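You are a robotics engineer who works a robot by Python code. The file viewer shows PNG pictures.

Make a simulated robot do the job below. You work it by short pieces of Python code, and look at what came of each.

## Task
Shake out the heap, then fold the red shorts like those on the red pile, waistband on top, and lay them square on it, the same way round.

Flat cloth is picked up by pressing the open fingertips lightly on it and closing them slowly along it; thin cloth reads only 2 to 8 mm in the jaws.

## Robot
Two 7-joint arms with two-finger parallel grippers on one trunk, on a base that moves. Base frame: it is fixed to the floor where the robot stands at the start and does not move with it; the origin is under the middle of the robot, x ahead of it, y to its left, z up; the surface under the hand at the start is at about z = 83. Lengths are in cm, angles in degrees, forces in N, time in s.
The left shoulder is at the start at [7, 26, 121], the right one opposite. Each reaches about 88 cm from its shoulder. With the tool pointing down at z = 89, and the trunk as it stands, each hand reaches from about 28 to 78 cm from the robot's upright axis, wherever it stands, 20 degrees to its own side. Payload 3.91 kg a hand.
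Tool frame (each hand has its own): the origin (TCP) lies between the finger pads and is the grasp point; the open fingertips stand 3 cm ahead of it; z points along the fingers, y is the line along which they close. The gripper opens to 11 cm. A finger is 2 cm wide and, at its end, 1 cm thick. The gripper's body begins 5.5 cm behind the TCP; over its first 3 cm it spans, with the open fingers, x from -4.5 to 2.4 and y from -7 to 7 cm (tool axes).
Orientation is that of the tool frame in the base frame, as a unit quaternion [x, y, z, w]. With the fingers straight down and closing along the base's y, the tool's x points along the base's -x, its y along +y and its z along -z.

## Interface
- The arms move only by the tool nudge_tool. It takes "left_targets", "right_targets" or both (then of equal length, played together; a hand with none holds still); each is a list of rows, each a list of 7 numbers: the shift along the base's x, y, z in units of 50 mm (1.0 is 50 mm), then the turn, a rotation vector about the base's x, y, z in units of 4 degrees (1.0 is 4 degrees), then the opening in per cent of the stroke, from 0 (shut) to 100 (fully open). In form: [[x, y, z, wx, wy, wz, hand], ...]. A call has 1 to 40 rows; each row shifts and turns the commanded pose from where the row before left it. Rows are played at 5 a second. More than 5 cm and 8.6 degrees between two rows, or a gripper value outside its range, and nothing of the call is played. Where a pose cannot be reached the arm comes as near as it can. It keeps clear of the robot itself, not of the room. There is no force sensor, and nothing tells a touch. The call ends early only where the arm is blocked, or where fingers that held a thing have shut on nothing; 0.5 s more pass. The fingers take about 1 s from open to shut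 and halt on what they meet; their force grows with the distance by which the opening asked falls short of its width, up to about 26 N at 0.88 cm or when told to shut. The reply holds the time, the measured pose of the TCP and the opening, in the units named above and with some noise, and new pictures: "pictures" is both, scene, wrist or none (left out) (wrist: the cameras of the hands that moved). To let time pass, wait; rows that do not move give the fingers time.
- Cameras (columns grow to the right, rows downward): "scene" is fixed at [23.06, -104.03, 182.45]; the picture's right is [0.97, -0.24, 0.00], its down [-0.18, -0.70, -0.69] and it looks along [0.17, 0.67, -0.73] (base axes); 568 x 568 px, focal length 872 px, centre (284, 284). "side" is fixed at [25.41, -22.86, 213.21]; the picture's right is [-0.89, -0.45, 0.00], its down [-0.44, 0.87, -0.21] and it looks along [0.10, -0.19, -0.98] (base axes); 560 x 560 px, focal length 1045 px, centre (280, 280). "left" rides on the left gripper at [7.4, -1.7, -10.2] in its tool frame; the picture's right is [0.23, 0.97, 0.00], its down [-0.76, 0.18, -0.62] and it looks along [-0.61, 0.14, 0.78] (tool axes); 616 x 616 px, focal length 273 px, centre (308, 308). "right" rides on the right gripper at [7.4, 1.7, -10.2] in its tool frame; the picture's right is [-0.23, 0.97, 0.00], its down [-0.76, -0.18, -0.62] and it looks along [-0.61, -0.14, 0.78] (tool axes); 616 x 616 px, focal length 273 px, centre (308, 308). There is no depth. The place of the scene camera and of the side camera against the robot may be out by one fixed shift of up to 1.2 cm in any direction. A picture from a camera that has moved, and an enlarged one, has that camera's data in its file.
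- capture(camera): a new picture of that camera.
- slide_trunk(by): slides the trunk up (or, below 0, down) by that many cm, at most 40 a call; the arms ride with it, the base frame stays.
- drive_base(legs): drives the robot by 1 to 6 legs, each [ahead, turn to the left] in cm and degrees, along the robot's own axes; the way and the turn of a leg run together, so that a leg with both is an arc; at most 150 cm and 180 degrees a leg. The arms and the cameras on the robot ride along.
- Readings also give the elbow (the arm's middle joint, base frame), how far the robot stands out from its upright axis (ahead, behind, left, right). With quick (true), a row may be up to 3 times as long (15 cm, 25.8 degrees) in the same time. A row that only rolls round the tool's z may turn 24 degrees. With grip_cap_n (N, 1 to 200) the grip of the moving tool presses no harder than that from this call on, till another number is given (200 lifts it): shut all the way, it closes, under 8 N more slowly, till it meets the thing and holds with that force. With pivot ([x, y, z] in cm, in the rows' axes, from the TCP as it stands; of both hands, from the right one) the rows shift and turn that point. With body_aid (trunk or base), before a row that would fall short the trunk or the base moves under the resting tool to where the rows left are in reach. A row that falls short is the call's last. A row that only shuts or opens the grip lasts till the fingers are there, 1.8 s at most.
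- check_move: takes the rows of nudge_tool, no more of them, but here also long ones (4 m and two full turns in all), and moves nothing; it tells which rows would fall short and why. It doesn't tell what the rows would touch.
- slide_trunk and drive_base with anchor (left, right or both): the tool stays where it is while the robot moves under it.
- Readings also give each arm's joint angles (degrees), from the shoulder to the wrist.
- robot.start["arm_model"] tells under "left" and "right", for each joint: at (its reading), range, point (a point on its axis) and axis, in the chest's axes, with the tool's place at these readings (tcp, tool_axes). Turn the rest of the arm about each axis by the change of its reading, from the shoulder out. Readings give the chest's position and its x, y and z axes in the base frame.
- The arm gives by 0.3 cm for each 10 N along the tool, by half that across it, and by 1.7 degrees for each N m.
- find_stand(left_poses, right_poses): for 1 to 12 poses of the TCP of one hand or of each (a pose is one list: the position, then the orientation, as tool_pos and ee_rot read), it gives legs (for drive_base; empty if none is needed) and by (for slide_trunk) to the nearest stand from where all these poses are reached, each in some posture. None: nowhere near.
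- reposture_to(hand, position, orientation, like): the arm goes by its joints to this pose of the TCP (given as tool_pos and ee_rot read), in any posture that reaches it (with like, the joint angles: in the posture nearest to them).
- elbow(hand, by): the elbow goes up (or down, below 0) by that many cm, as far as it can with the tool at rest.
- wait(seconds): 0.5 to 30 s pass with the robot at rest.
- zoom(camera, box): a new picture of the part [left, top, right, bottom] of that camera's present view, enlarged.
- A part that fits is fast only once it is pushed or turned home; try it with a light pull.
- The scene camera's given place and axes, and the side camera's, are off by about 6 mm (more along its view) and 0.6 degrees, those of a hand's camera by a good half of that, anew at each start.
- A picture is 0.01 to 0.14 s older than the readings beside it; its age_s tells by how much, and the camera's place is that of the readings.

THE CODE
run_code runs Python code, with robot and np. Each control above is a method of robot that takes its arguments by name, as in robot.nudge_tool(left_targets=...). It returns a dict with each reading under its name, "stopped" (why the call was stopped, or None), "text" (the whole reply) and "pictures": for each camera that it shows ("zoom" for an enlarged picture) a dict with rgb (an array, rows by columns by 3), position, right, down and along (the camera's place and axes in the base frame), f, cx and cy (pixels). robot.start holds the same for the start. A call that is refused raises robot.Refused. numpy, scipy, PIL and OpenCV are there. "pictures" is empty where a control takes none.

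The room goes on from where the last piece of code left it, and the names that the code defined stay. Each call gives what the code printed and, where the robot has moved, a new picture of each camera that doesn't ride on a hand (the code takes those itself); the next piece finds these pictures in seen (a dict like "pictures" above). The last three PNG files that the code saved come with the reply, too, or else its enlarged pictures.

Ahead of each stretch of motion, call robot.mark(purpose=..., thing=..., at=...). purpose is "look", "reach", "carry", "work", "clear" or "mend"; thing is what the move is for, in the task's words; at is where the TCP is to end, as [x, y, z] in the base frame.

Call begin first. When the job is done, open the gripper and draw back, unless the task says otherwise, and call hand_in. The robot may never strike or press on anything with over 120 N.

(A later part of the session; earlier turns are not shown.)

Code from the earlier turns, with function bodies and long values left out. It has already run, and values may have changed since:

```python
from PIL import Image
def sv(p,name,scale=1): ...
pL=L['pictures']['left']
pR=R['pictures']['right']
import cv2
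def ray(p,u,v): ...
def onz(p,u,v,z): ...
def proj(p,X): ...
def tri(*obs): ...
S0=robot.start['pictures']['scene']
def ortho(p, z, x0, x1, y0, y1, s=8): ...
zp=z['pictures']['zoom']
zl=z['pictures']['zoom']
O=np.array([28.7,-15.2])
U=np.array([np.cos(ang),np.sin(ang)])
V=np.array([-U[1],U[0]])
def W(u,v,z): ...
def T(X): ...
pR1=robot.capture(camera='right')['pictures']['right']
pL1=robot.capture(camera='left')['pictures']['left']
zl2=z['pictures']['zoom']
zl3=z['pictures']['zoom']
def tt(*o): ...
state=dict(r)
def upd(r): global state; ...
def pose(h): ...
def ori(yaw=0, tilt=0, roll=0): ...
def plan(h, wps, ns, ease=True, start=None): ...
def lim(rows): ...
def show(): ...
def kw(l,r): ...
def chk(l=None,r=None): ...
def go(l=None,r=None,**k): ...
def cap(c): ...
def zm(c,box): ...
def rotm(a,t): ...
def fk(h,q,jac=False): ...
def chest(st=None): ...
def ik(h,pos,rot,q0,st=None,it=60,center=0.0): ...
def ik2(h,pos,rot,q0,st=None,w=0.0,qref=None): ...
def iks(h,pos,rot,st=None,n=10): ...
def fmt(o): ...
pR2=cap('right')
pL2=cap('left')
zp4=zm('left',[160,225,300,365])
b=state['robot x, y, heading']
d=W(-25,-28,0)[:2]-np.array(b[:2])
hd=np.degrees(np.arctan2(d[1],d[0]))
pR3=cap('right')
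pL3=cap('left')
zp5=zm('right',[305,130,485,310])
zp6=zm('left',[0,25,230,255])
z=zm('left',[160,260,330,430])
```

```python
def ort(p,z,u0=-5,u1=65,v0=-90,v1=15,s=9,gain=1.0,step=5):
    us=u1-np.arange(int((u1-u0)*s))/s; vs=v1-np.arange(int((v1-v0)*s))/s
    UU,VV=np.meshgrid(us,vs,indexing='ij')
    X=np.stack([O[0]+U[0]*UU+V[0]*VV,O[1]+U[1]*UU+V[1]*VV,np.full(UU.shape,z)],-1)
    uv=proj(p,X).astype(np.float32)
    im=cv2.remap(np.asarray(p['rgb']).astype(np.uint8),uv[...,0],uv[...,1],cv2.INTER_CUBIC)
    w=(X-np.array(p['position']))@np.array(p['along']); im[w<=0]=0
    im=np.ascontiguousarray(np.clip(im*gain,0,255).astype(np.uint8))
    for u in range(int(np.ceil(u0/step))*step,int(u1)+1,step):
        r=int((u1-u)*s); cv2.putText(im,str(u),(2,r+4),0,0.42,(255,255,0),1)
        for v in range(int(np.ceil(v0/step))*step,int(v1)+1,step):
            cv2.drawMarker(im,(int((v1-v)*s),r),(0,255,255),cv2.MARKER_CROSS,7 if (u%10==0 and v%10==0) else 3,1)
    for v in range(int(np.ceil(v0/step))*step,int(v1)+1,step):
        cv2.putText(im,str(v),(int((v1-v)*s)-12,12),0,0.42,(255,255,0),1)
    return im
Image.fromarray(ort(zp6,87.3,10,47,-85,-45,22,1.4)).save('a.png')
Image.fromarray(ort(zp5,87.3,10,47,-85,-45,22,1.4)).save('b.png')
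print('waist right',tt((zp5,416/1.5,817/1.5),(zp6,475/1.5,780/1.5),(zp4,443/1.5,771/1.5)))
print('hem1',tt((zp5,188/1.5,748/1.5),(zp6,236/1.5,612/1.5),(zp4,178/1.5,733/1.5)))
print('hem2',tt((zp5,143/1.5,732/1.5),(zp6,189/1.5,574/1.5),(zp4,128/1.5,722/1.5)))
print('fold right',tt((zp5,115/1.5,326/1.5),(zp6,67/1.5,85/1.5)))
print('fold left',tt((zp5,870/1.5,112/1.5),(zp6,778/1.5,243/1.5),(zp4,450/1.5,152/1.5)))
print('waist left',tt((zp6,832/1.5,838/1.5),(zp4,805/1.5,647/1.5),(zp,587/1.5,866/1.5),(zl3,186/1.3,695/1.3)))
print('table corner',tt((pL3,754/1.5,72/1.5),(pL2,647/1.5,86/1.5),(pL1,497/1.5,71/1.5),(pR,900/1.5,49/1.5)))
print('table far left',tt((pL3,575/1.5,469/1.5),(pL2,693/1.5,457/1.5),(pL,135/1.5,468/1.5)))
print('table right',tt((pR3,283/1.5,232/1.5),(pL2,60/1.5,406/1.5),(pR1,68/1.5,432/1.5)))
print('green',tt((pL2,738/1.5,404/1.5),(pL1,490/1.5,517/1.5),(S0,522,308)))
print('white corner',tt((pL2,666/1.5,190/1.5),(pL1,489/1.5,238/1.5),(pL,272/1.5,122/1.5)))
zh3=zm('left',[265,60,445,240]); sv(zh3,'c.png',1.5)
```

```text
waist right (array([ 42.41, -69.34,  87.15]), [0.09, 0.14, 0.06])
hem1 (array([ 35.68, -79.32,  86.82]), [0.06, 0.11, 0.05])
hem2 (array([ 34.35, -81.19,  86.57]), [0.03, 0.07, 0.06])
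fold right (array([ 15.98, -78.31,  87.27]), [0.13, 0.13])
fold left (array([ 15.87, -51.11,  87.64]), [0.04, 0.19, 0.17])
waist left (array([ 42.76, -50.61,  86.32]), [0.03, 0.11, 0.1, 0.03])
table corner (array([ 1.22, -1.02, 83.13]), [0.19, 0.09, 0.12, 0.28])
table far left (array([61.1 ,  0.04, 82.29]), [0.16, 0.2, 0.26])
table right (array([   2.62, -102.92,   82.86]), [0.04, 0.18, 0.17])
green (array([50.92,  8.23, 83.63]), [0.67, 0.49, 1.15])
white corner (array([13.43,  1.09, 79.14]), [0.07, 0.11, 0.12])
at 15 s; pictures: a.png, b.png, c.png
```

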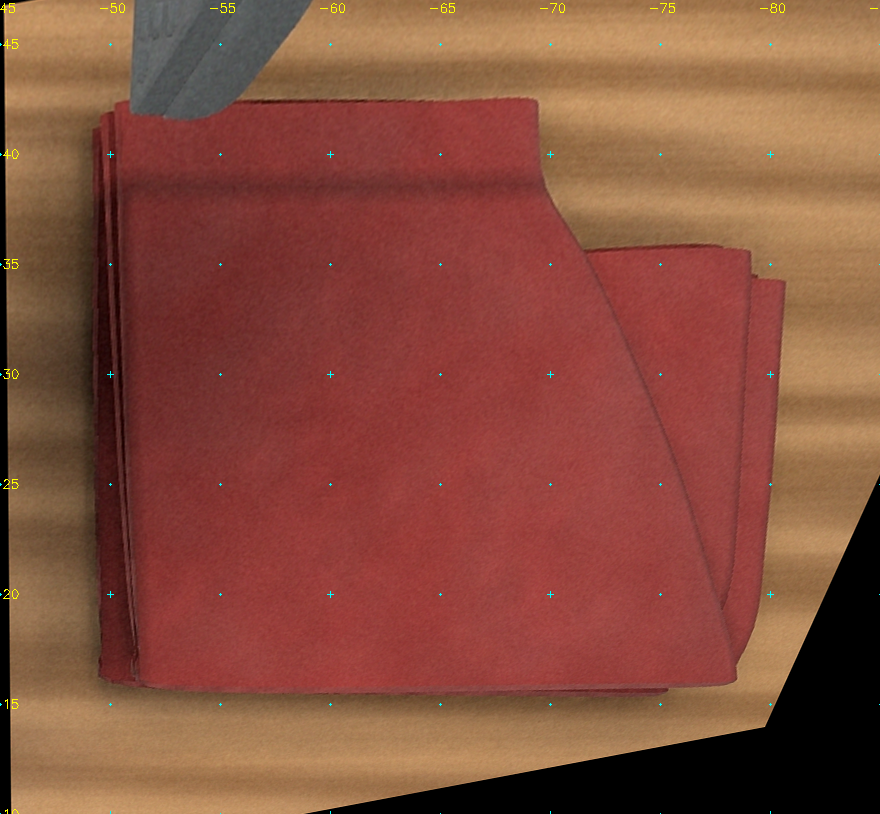

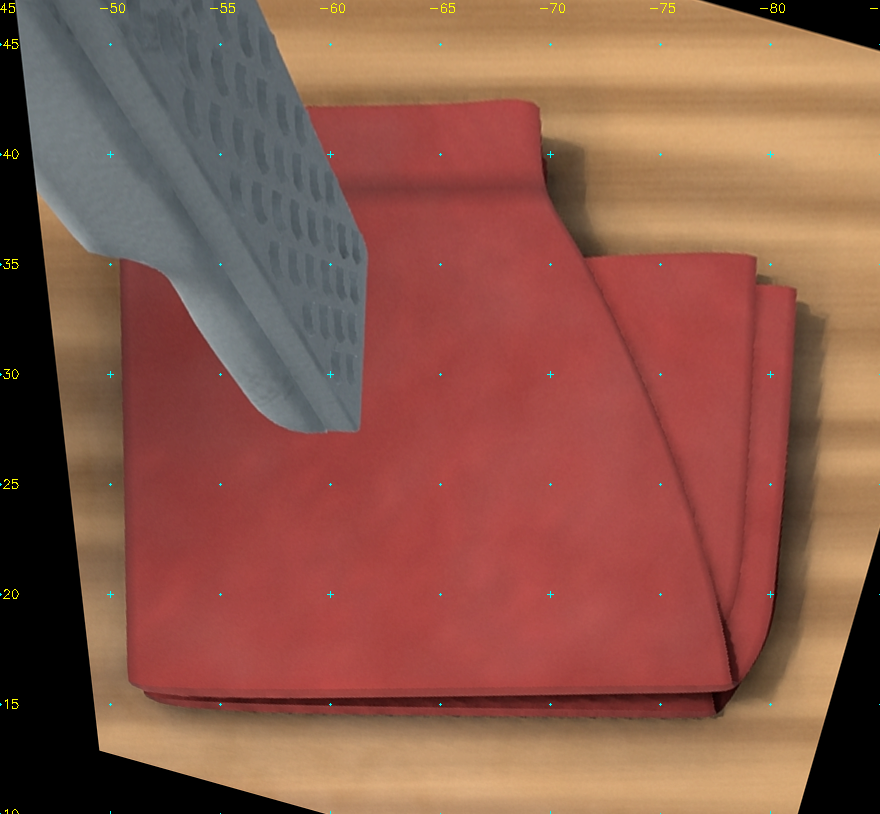

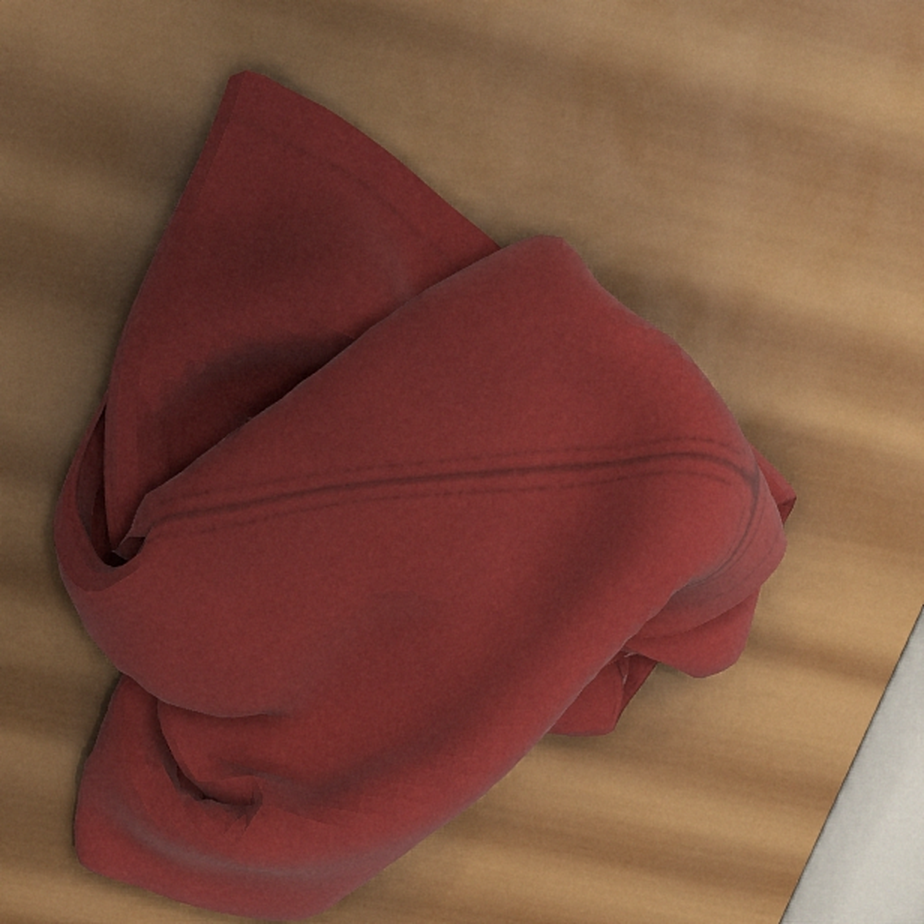

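```python
robot.mark(purpose='reach',thing='the heap (waistband of the red shorts)',at=[float(x) for x in W(19,-10.8,89.6)])
l=plan('left',[(W(19,-13,112),ori(0,0,70),90),(W(19,-10.8,98),ori(0,0,90),82)],[10,5])
c=chk(l=l)
```

```text
[(np.float64(3.72), np.float64(8.04))]
every row is in reach
at 15 s; pictures: scene, side
```

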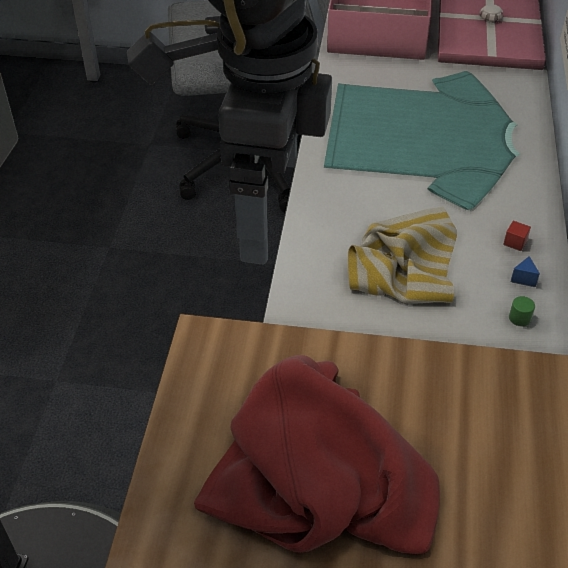

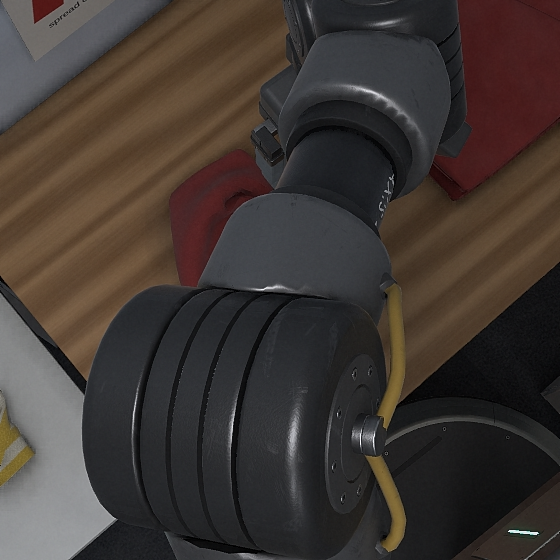

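```python
go(l=l)
pL4=cap('left'); 
def mark(p,pts,name,scale=1.5,gain=1.0):
    im=np.clip(np.asarray(p['rgb'])*gain,0,255).astype(np.uint8); im=cv2.resize(im,None,fx=scale,fy=scale,interpolation=cv2.INTER_CUBIC)
    for i,X in enumerate(pts):
        uv=proj(p,X)*scale; cv2.drawMarker(im,(int(uv[0]),int(uv[1])),(0,255,0),cv2.MARKER_CROSS,14,1); cv2.putText(im,str(i),(int(uv[0])+5,int(uv[1])-5),0,0.5,(0,255,0),1)
    Image.fromarray(im).save(name)
zl4=zm('left',[150,60,450,360])
mark(zl4,[W(14.5,-10.8,86.8),W(23.5,-10.8,86.8),W(19,-10.8,89.6)],'a.png')
```

```text
left uvz [ 19.07 -10.81  97.99] zax [-0.  0. -1.] yax [-1.  0.  0.] w 9.11 q [88.8, 23.7, -124.3, 110.5, -57.6, -12.5, -94.3] elbow [ 19.11   8.71 137.5 ]
right uvz [  6.78 -79.81 133.43] zax [ 0.  0. -1.] yax [0.04 1.   0.  ] w 11.0 q [0.0, 129.3, 3.6, 122.3, -68.9, 34.1, 130.2] elbow [-17.44 -83.82 164.1 ]
base [-24.86 -28.07] -2.4 chest z 139.93 t 18.1 stopped None
at 18 s; pictures: scene, side, a.png
```

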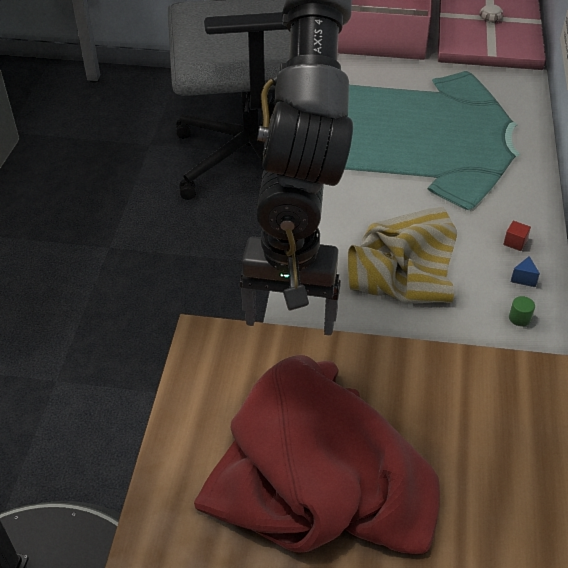

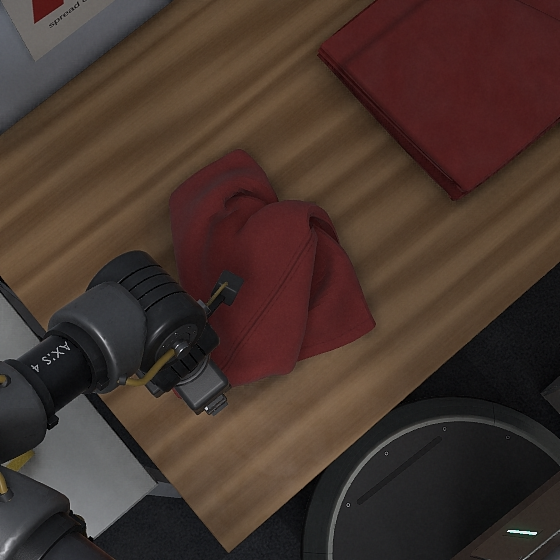

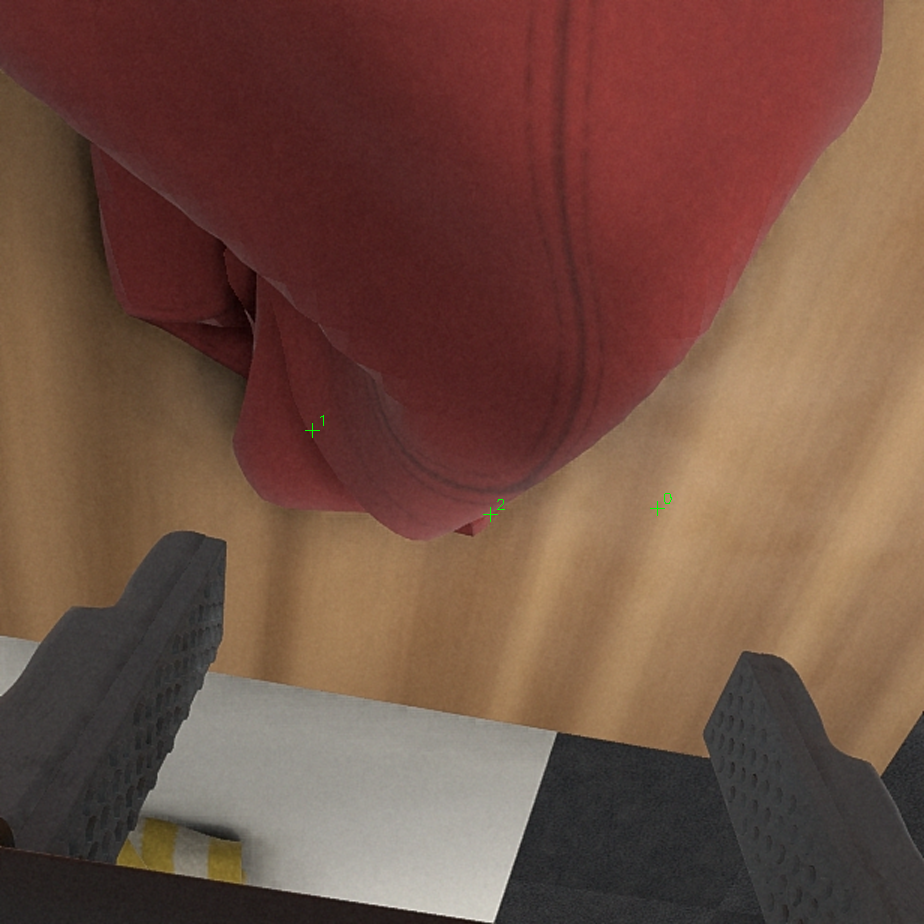

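```python
print('T',tt((zl4,515/1.5,488/1.5),(zl2,738/1.5,488/1.5),(zl,95/1.5,255/1.5),(zh3,756/1.5,478/1.5)))
print('waist edge',tt((zl4,418/1.5,540/1.5),(zl2,832/1.5,522/1.5),(zl,405/1.5,495/1.5),(zh3,787/1.5,540/1.5)))
print('big',tt((zl4,255/1.5,492/1.5),(zl2,835/1.5,660/1.5),(zl,420/1.5,798/1.5)))
print('small',tt((zl4,128/1.5,313/1.5),(zl2,740/1.5,718/1.5),(zl,170/1.5,830/1.5)))
mark(zl,[W(15,-11.3,87),W(23.5,-11.3,87),W(19.5,-11.3,87),W(19.5,-11.3,90)],'a.png')
```

```text
T (array([ 18.43, -11.24,  88.21]), [0.21, 0.07, 0.04, 0.17])
waist edge (array([20.17, -8.36, 85.63]), [0.42, 0.28, 0.36, 0.27])
big (array([25.26, -8.14, 84.88]), [0.11, 0.32, 0.23])
small (array([ 28.61, -11.97,  84.79]), [0.09, 0.13, 0.09])
at 18 s; pictures: a.png
```

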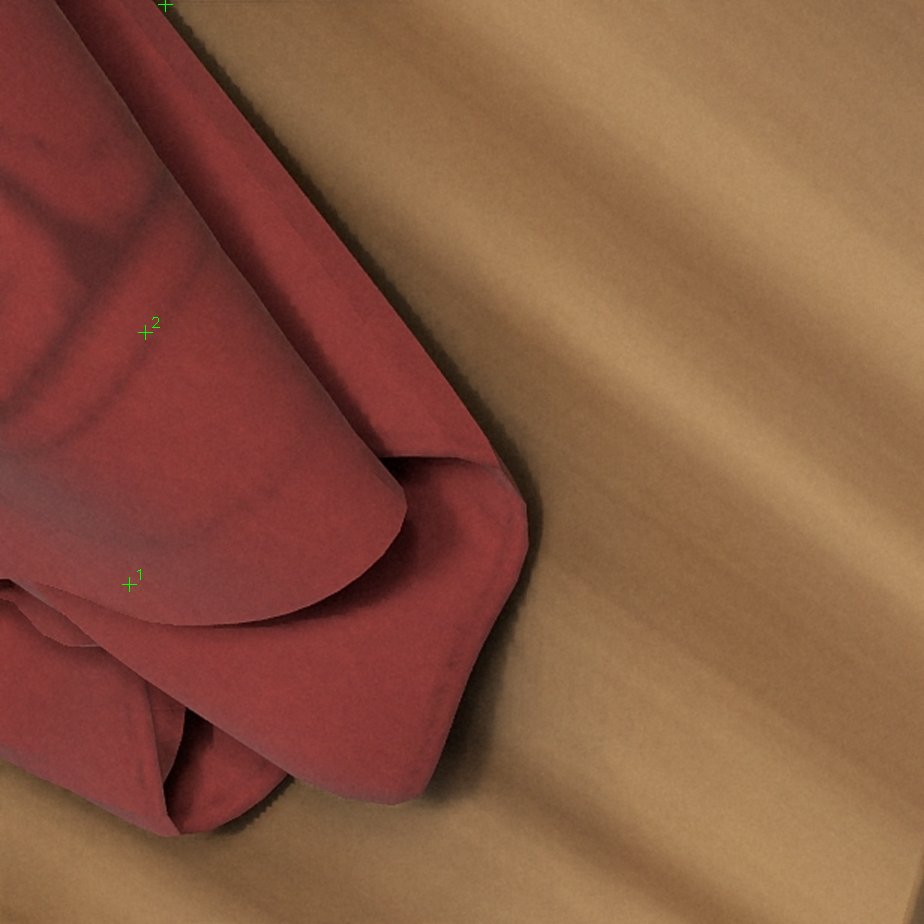

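```python
robot.mark(purpose='reach',thing='the heap (waistband of the red shorts)',at=[float(x) for x in W(19.8,-11.6,88.7)])
l=plan('left',[(W(19.8,-11.6,88.7),None,82)],[5])
l+=[[0,0,0,0,0,0,g] for g in (68,54,40,26,12,0,0)]
go(l=l)
sv(cap('left'),'l.png',1.3)
```

```text
left uvz [ 19.78 -11.57  88.68] zax [-0. -0. -1.] yax [-1.  0.  0.] w 0.74 q [76.9, 20.6, -125.0, 95.7, -51.3, -15.9, -104.2] elbow [ 18.29   6.83 129.9 ]
right uvz [  6.78 -79.8  133.43] zax [ 0.  0. -1.] yax [0.04 1.   0.  ] w 11.0 q [0.0, 129.3, 3.6, 122.3, -68.9, 34.2, 130.1] elbow [-17.44 -83.82 164.  ]
base [-24.86 -28.07] -2.4 chest z 139.89 t 31.6 stopped None
at 32 s; pictures: scene, side, l.png
```

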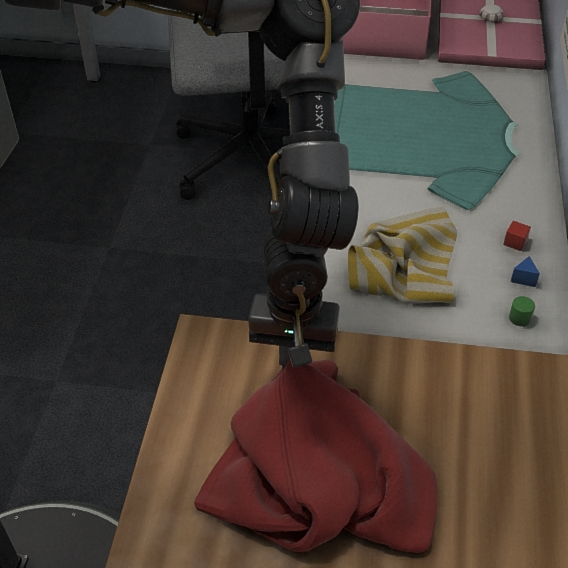

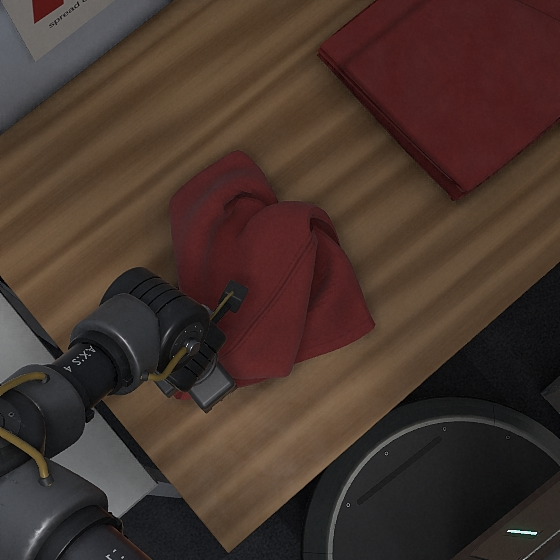

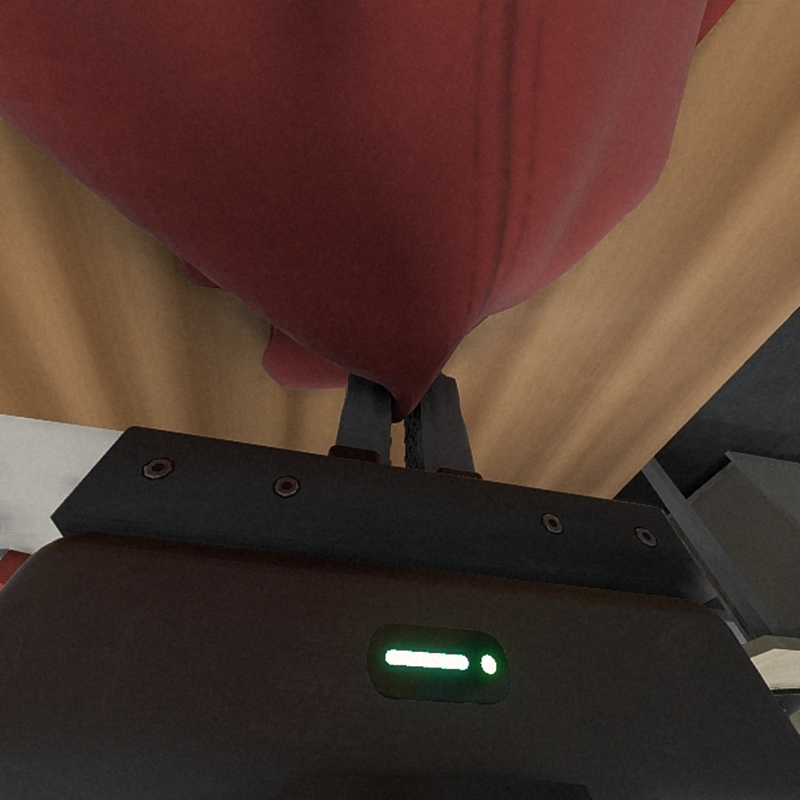

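```python
robot.mark(purpose='work',thing='the heap (lift and shake it out)',at=[float(x) for x in W(25,-24,143)])
l=plan('left',[(W(21,-16,110),None,0),(W(25,-24,143),None,0)],[7,10])
c=chk(l=l)
if 'every row' in c['text']:
    go(l=l)
    sv(cap('left'),'l.png',1.3); sv(cap('right'),'r.png',1.3)
```

```text
[(np.float64(3.87), np.float64(0.0))]
every row is in reach
left uvz [ 25.08 -23.98 143.02] zax [ 0.  0. -1.] yax [-1.  0.  0.] w 0.65 q [142.4, 2.5, -119.6, 85.9, -68.8, 54.0, -98.1] elbow [  7.26  -4.7  169.1 ]
right uvz [  6.85 -79.76 133.44] zax [ 0.  0. -1.] yax [0.04 1.   0.  ] w 11.0 q [0.0, 129.3, 3.6, 122.3, -68.9, 34.1, 130.2] elbow [-17.44 -83.82 164.1 ]
base [-24.86 -28.07] -2.4 chest z 139.95 t 35.7 stopped None
at 36 s; pictures: scene, side, l.png, r.png
```

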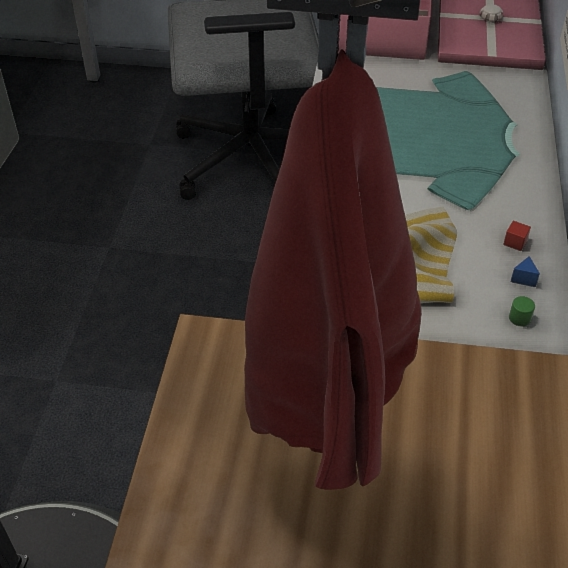

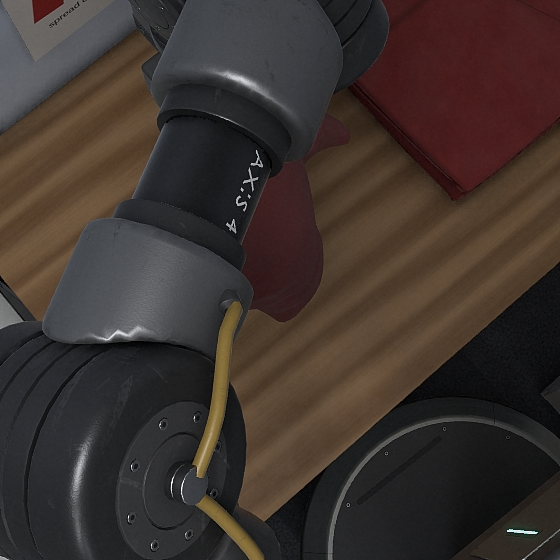

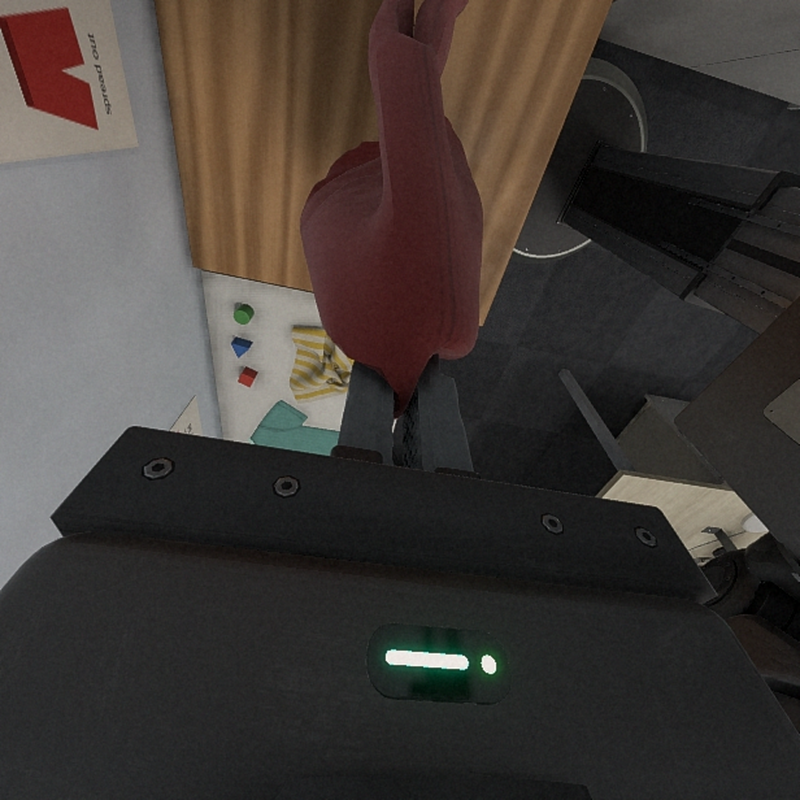

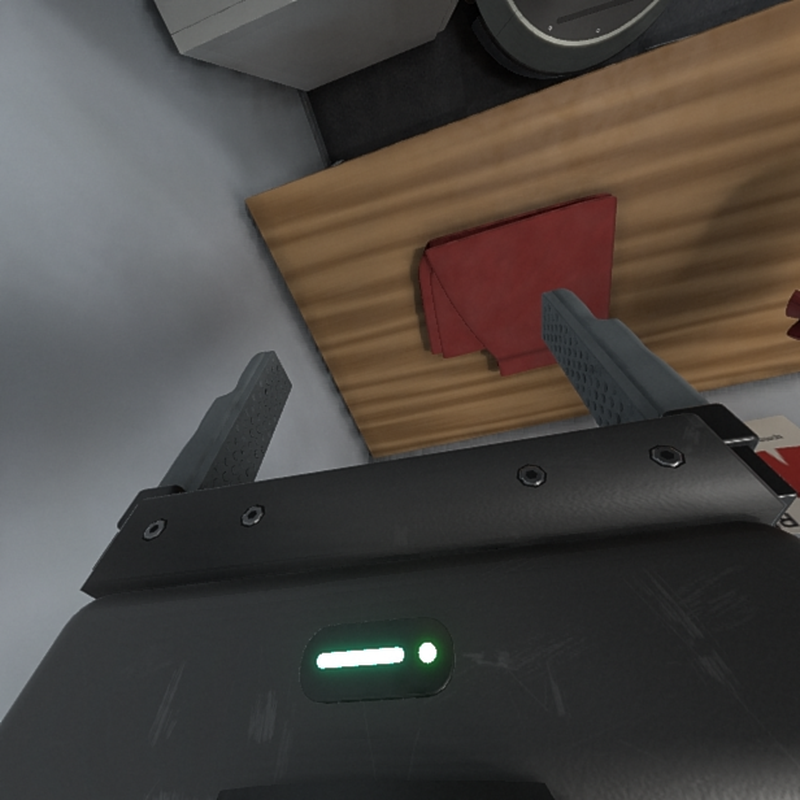

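```python
robot.mark(purpose='work',thing='the red shorts (turn the waist corners to the other hand)',at=[float(x) for x in W(25,-22,143)])
l=plan('left',[(W(25,-23,143),ori(0,0,170),0),(W(25,-22,143),ori(0,0,250),0)],[11,11])
c=chk(l=l)
if 'every row' in c['text']:
    go(l=l)
    zs1=zm('scene',[130,20,530,520]); sv(zs1,'a.png',1.7); pL5=cap('left'); sv(pL5,'l.png',1.3)
```

```text
[(np.float64(0.1), np.float64(7.82))]
every row is in reach
left uvz [ 24.87 -22.07 143.05] zax [-0.  0. -1.] yax [ 0.94 -0.34 -0.  ] w 0.65 q [142.4, 5.3, -119.2, 88.1, -70.3, 52.9, 60.8] elbow [  7.23  -2.86 169.1 ]
right uvz [  6.77 -79.82 133.43] zax [ 0.  0. -1.] yax [0.04 1.   0.  ] w 11.0 q [0.0, 129.3, 3.6, 122.3, -68.9, 34.1, 130.2] elbow [-17.44 -83.82 164.  ]
base [-24.86 -28.07] -2.4 chest z 139.94 t 41.3 stopped None
at 42 s; pictures: scene, side, a.png, l.png
```

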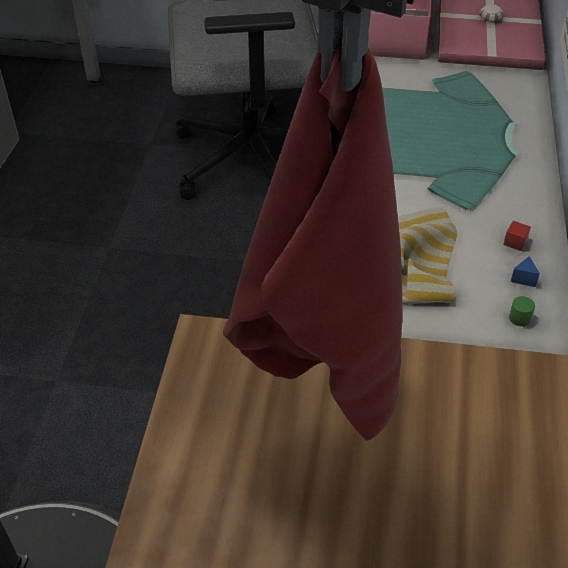

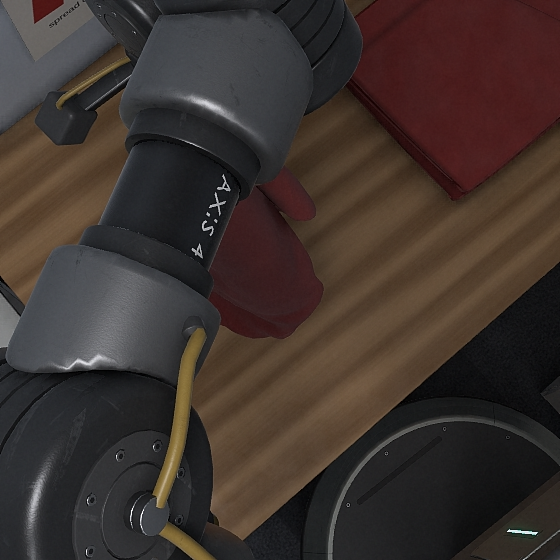

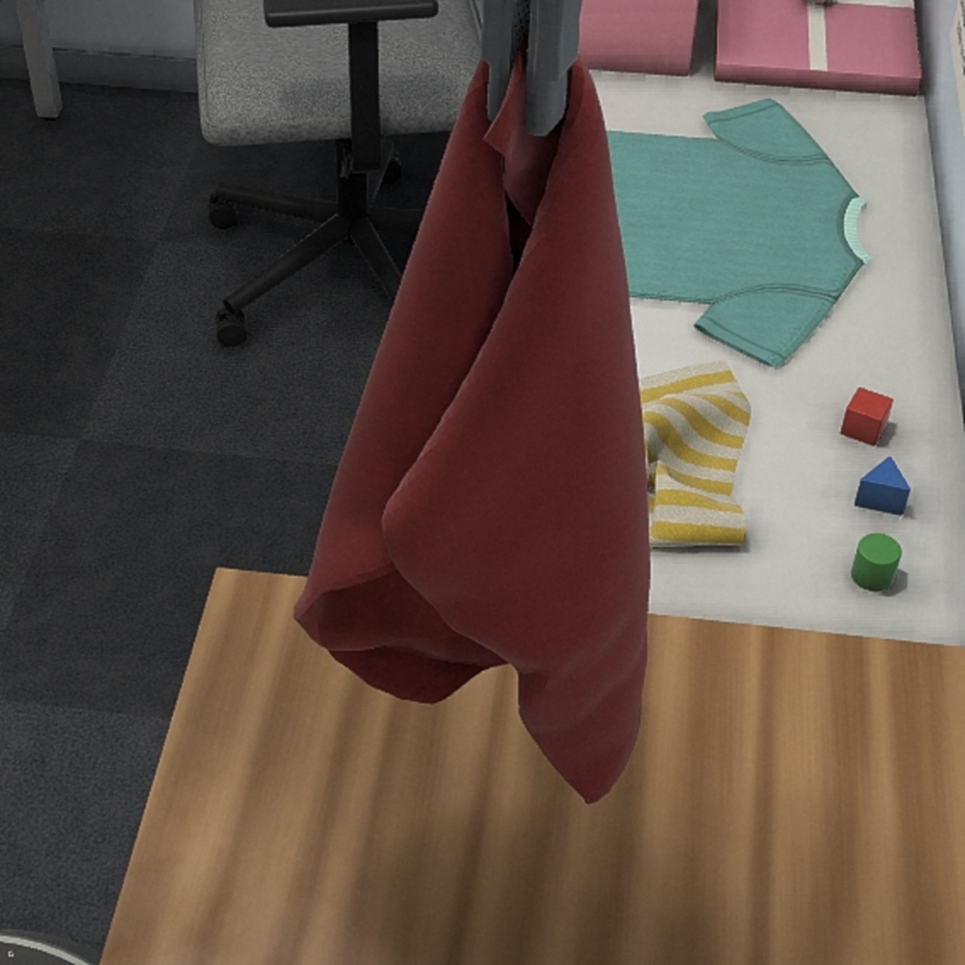

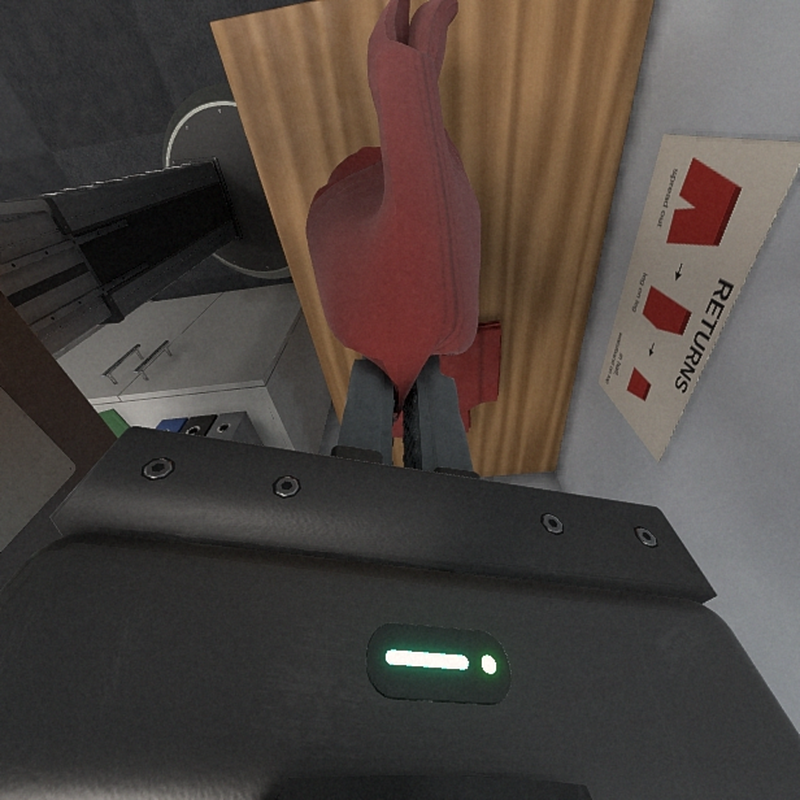

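```python
def rect(p,quad,size):
    M=cv2.getPerspectiveTransform(np.float32(quad),np.float32([[0,0],[size[0],0],[size[0],size[1]],[0,size[1]]]))
    return cv2.warpPerspective(np.asarray(p['rgb']).astype(np.uint8),M,size,flags=cv2.INTER_CUBIC)
z=zm('left',[356,100,616,360]); k=616/260
q=[((x/1.3-356)*k,(y/1.3-100)*k) for x,y in [(803,142),(660,460),(599,382),(664,135)]]
Image.fromarray(rect(z,q,(1000,480))).save('a.png')
def sg(p,name,scale=1.5,gamma=0.7,gain=1.15):
    a=np.clip((np.asarray(p['rgb'])/255.)**gamma*gain,0,1); Image.fromarray((a*255).astype(np.uint8)).resize((int(a.shape[1]*scale),int(a.shape[0]*scale)),Image.LANCZOS).save(name)
zs2=zm('scene',[270,30,420,180]); sg(zs2,'b.png',1.6)
zs3=zm('scene',[210,240,420,450]); sg(zs3,'c.png',1.6)
```

```text
at 44 s; pictures: a.png, b.png, c.png
```

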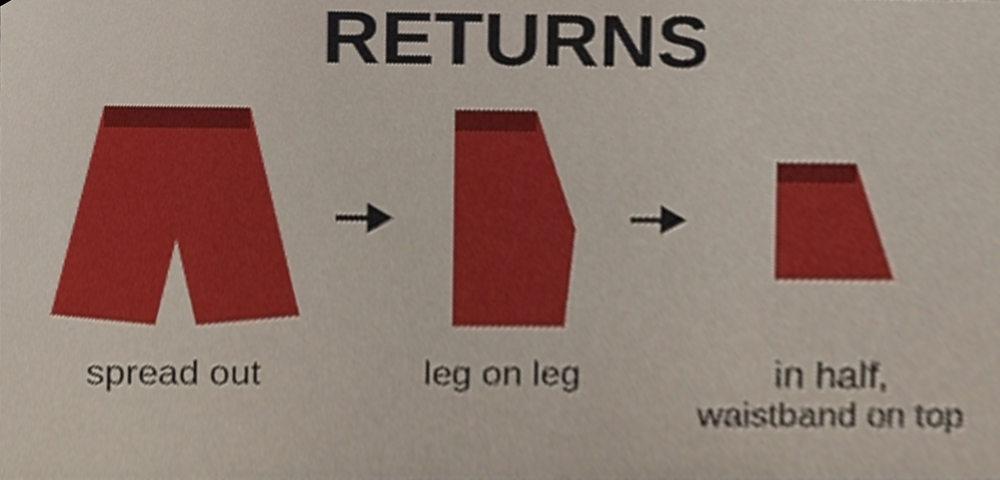

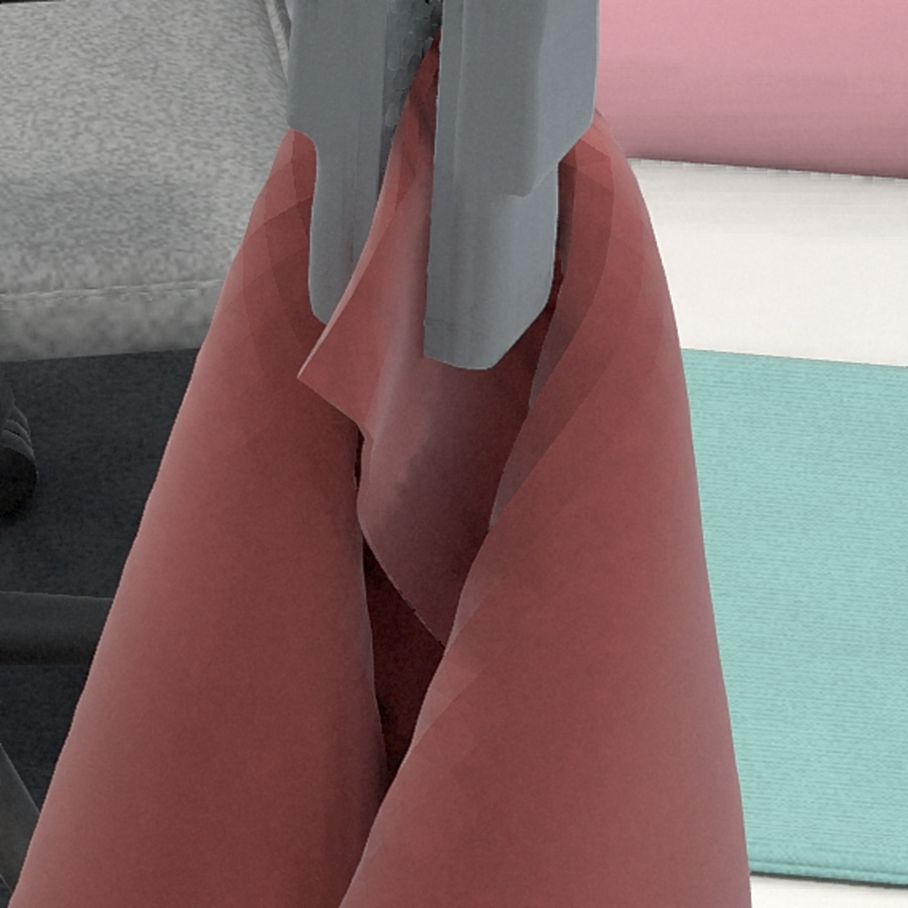

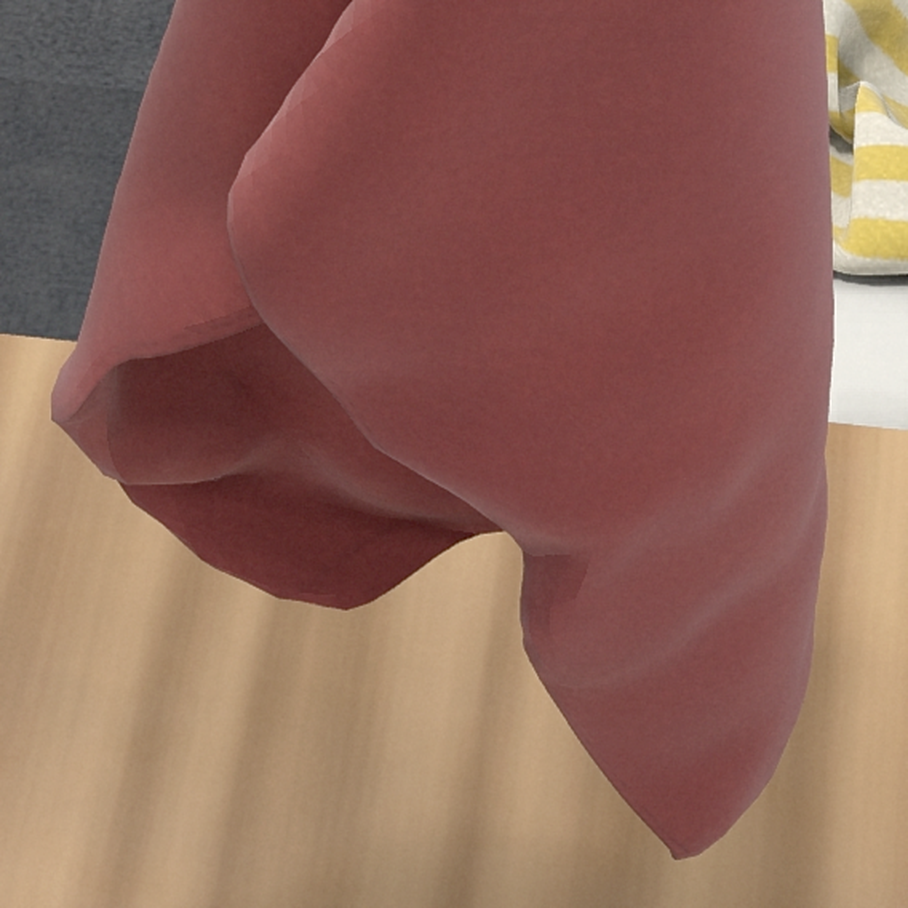

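```python
robot.mark(purpose='work',thing='the red shorts (let the waistband hang out)',at=[float(x) for x in W(25,-24,142)])
l=plan('left',[(W(25,-24,142),ori(-90,85,0),0)],[12])
c=chk(l=l)
if 'every row' in c['text']:
    go(l=l); upd(robot.wait(seconds=0.5))
    zs1=zm('scene',[130,20,530,520]); sg(zs1,'a.png',1.7); zd1=zm('side',[100,0,450,350]); sg(zd1,'b.png',1.7); pL5=cap('left'); sv(pL5,'l.png',1.3)
```

```text
[(np.float64(0.21), np.float64(8.29))]
every row is in reach
left uvz [ 25.07 -23.88 141.97] zax [ 0.   -1.   -0.09] yax [1. 0. 0.] w 0.63 q [91.5, 49.0, -83.2, 115.6, -10.5, 21.2, 92.4] elbow [ 11.2   22.72 141.2 ]
right uvz [  6.8  -79.79 133.41] zax [-0.  0. -1.] yax [0.04 1.   0.  ] w 11.0 q [-0.2, 129.1, 3.5, 122.5, -68.8, 33.8, 130.3] elbow [-17.41 -83.91 164.1 ]
base [-24.86 -28.07] -2.4 chest z 140.13 t 47.3 stopped None
at 49 s; pictures: scene, side, a.png, b.png, l.png
```

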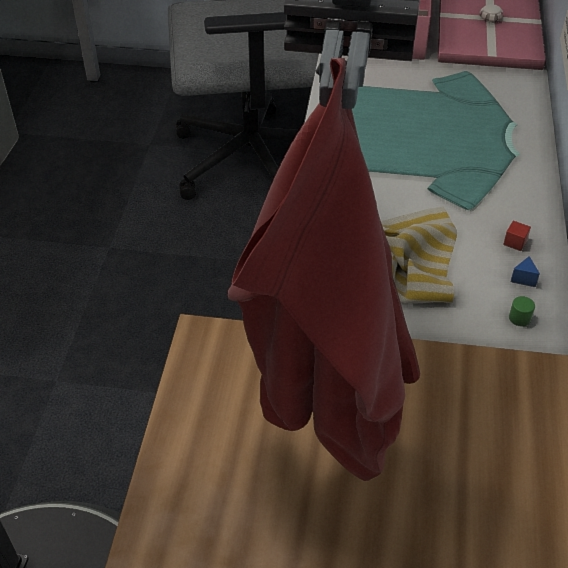

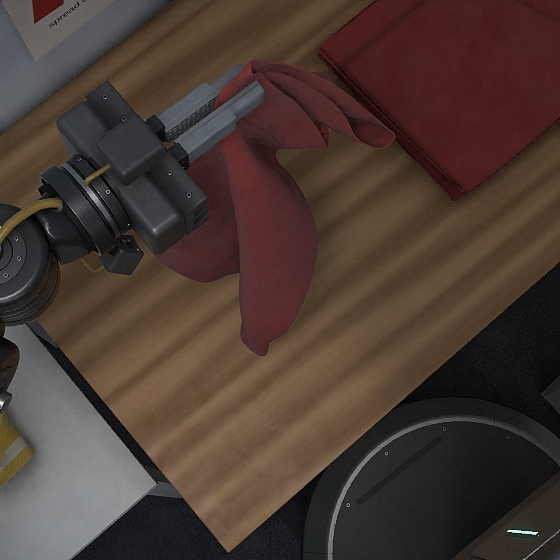

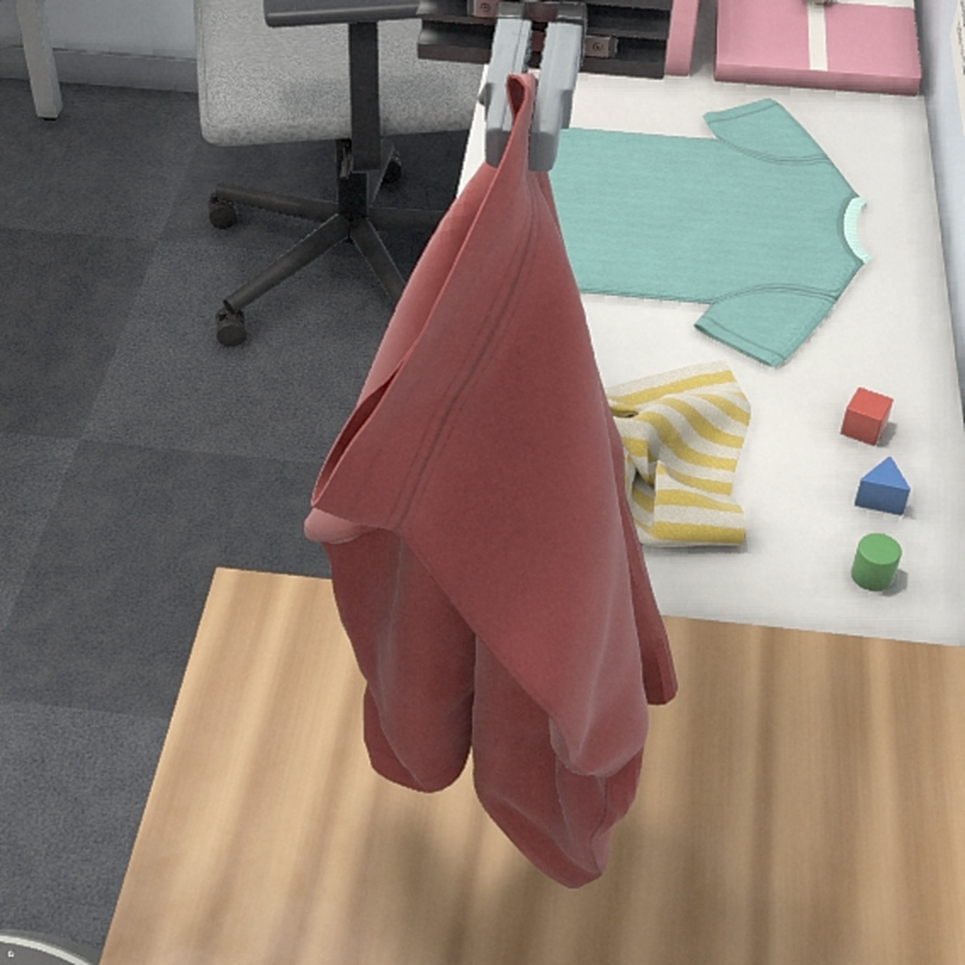

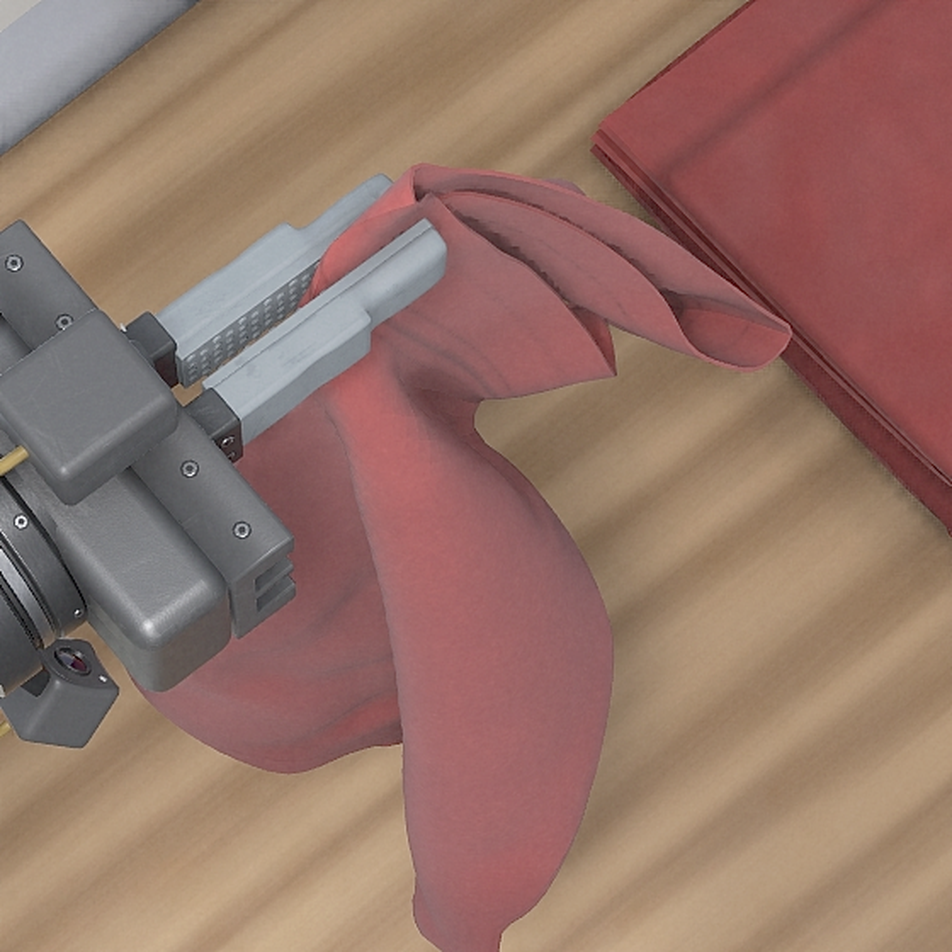

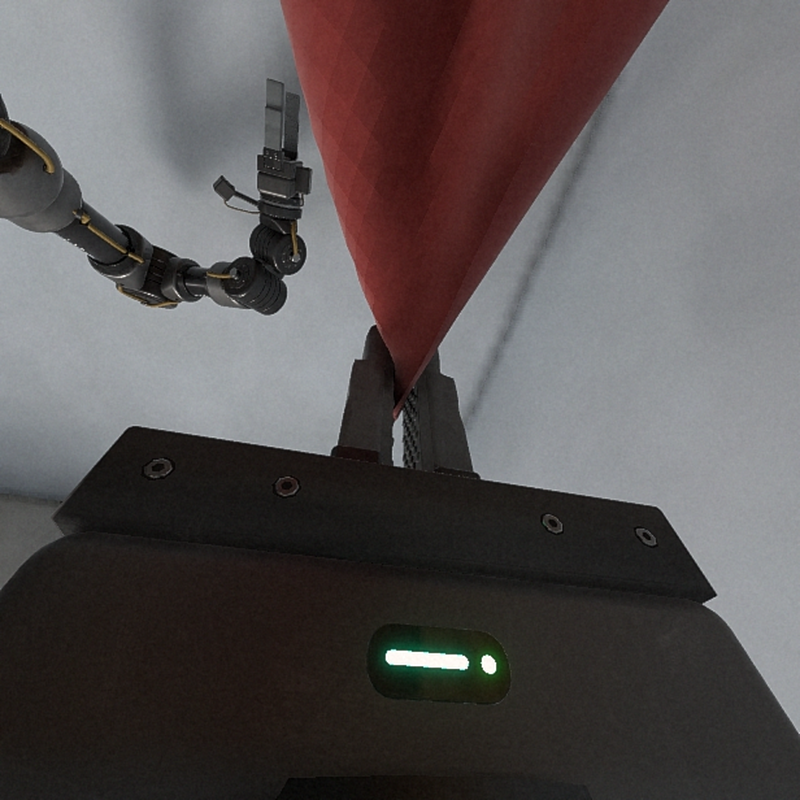

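```python
zs2=zm('scene',[210,190,350,330]); sg(zs2,'a.png',1.6)
zd2b=zm('side',[235,30,405,200]); sg(zd2b,'b.png',1.6)
print(zs1['rgb'].shape)
print('corner A',tt((zs1,315/1.7,503/1.7),(zd1,790/1.7,335/1.7)))
print('corner B',tt((zs1,306/1.7,522/1.7),(zd1,615/1.7,374/1.7)))
print('tip near',tt((zs1,497/1.7,85/1.7),(zd1,432/1.7,222/1.7)),'tcp')
pR4=cap('right'); sv(pR4,'r.png',1.3)
```

```text
(568, 568, 3)
corner A (array([ 18.  , -35.45, 130.61]), [0.17, 0.17])
corner B (array([ 19.1 , -32.25, 127.13]), [2.53, 2.53])
tip near (array([ 23.48, -25.5 , 145.24]), [0.38, 0.38]) tcp
at 51 s; pictures: a.png, b.png, r.png
```

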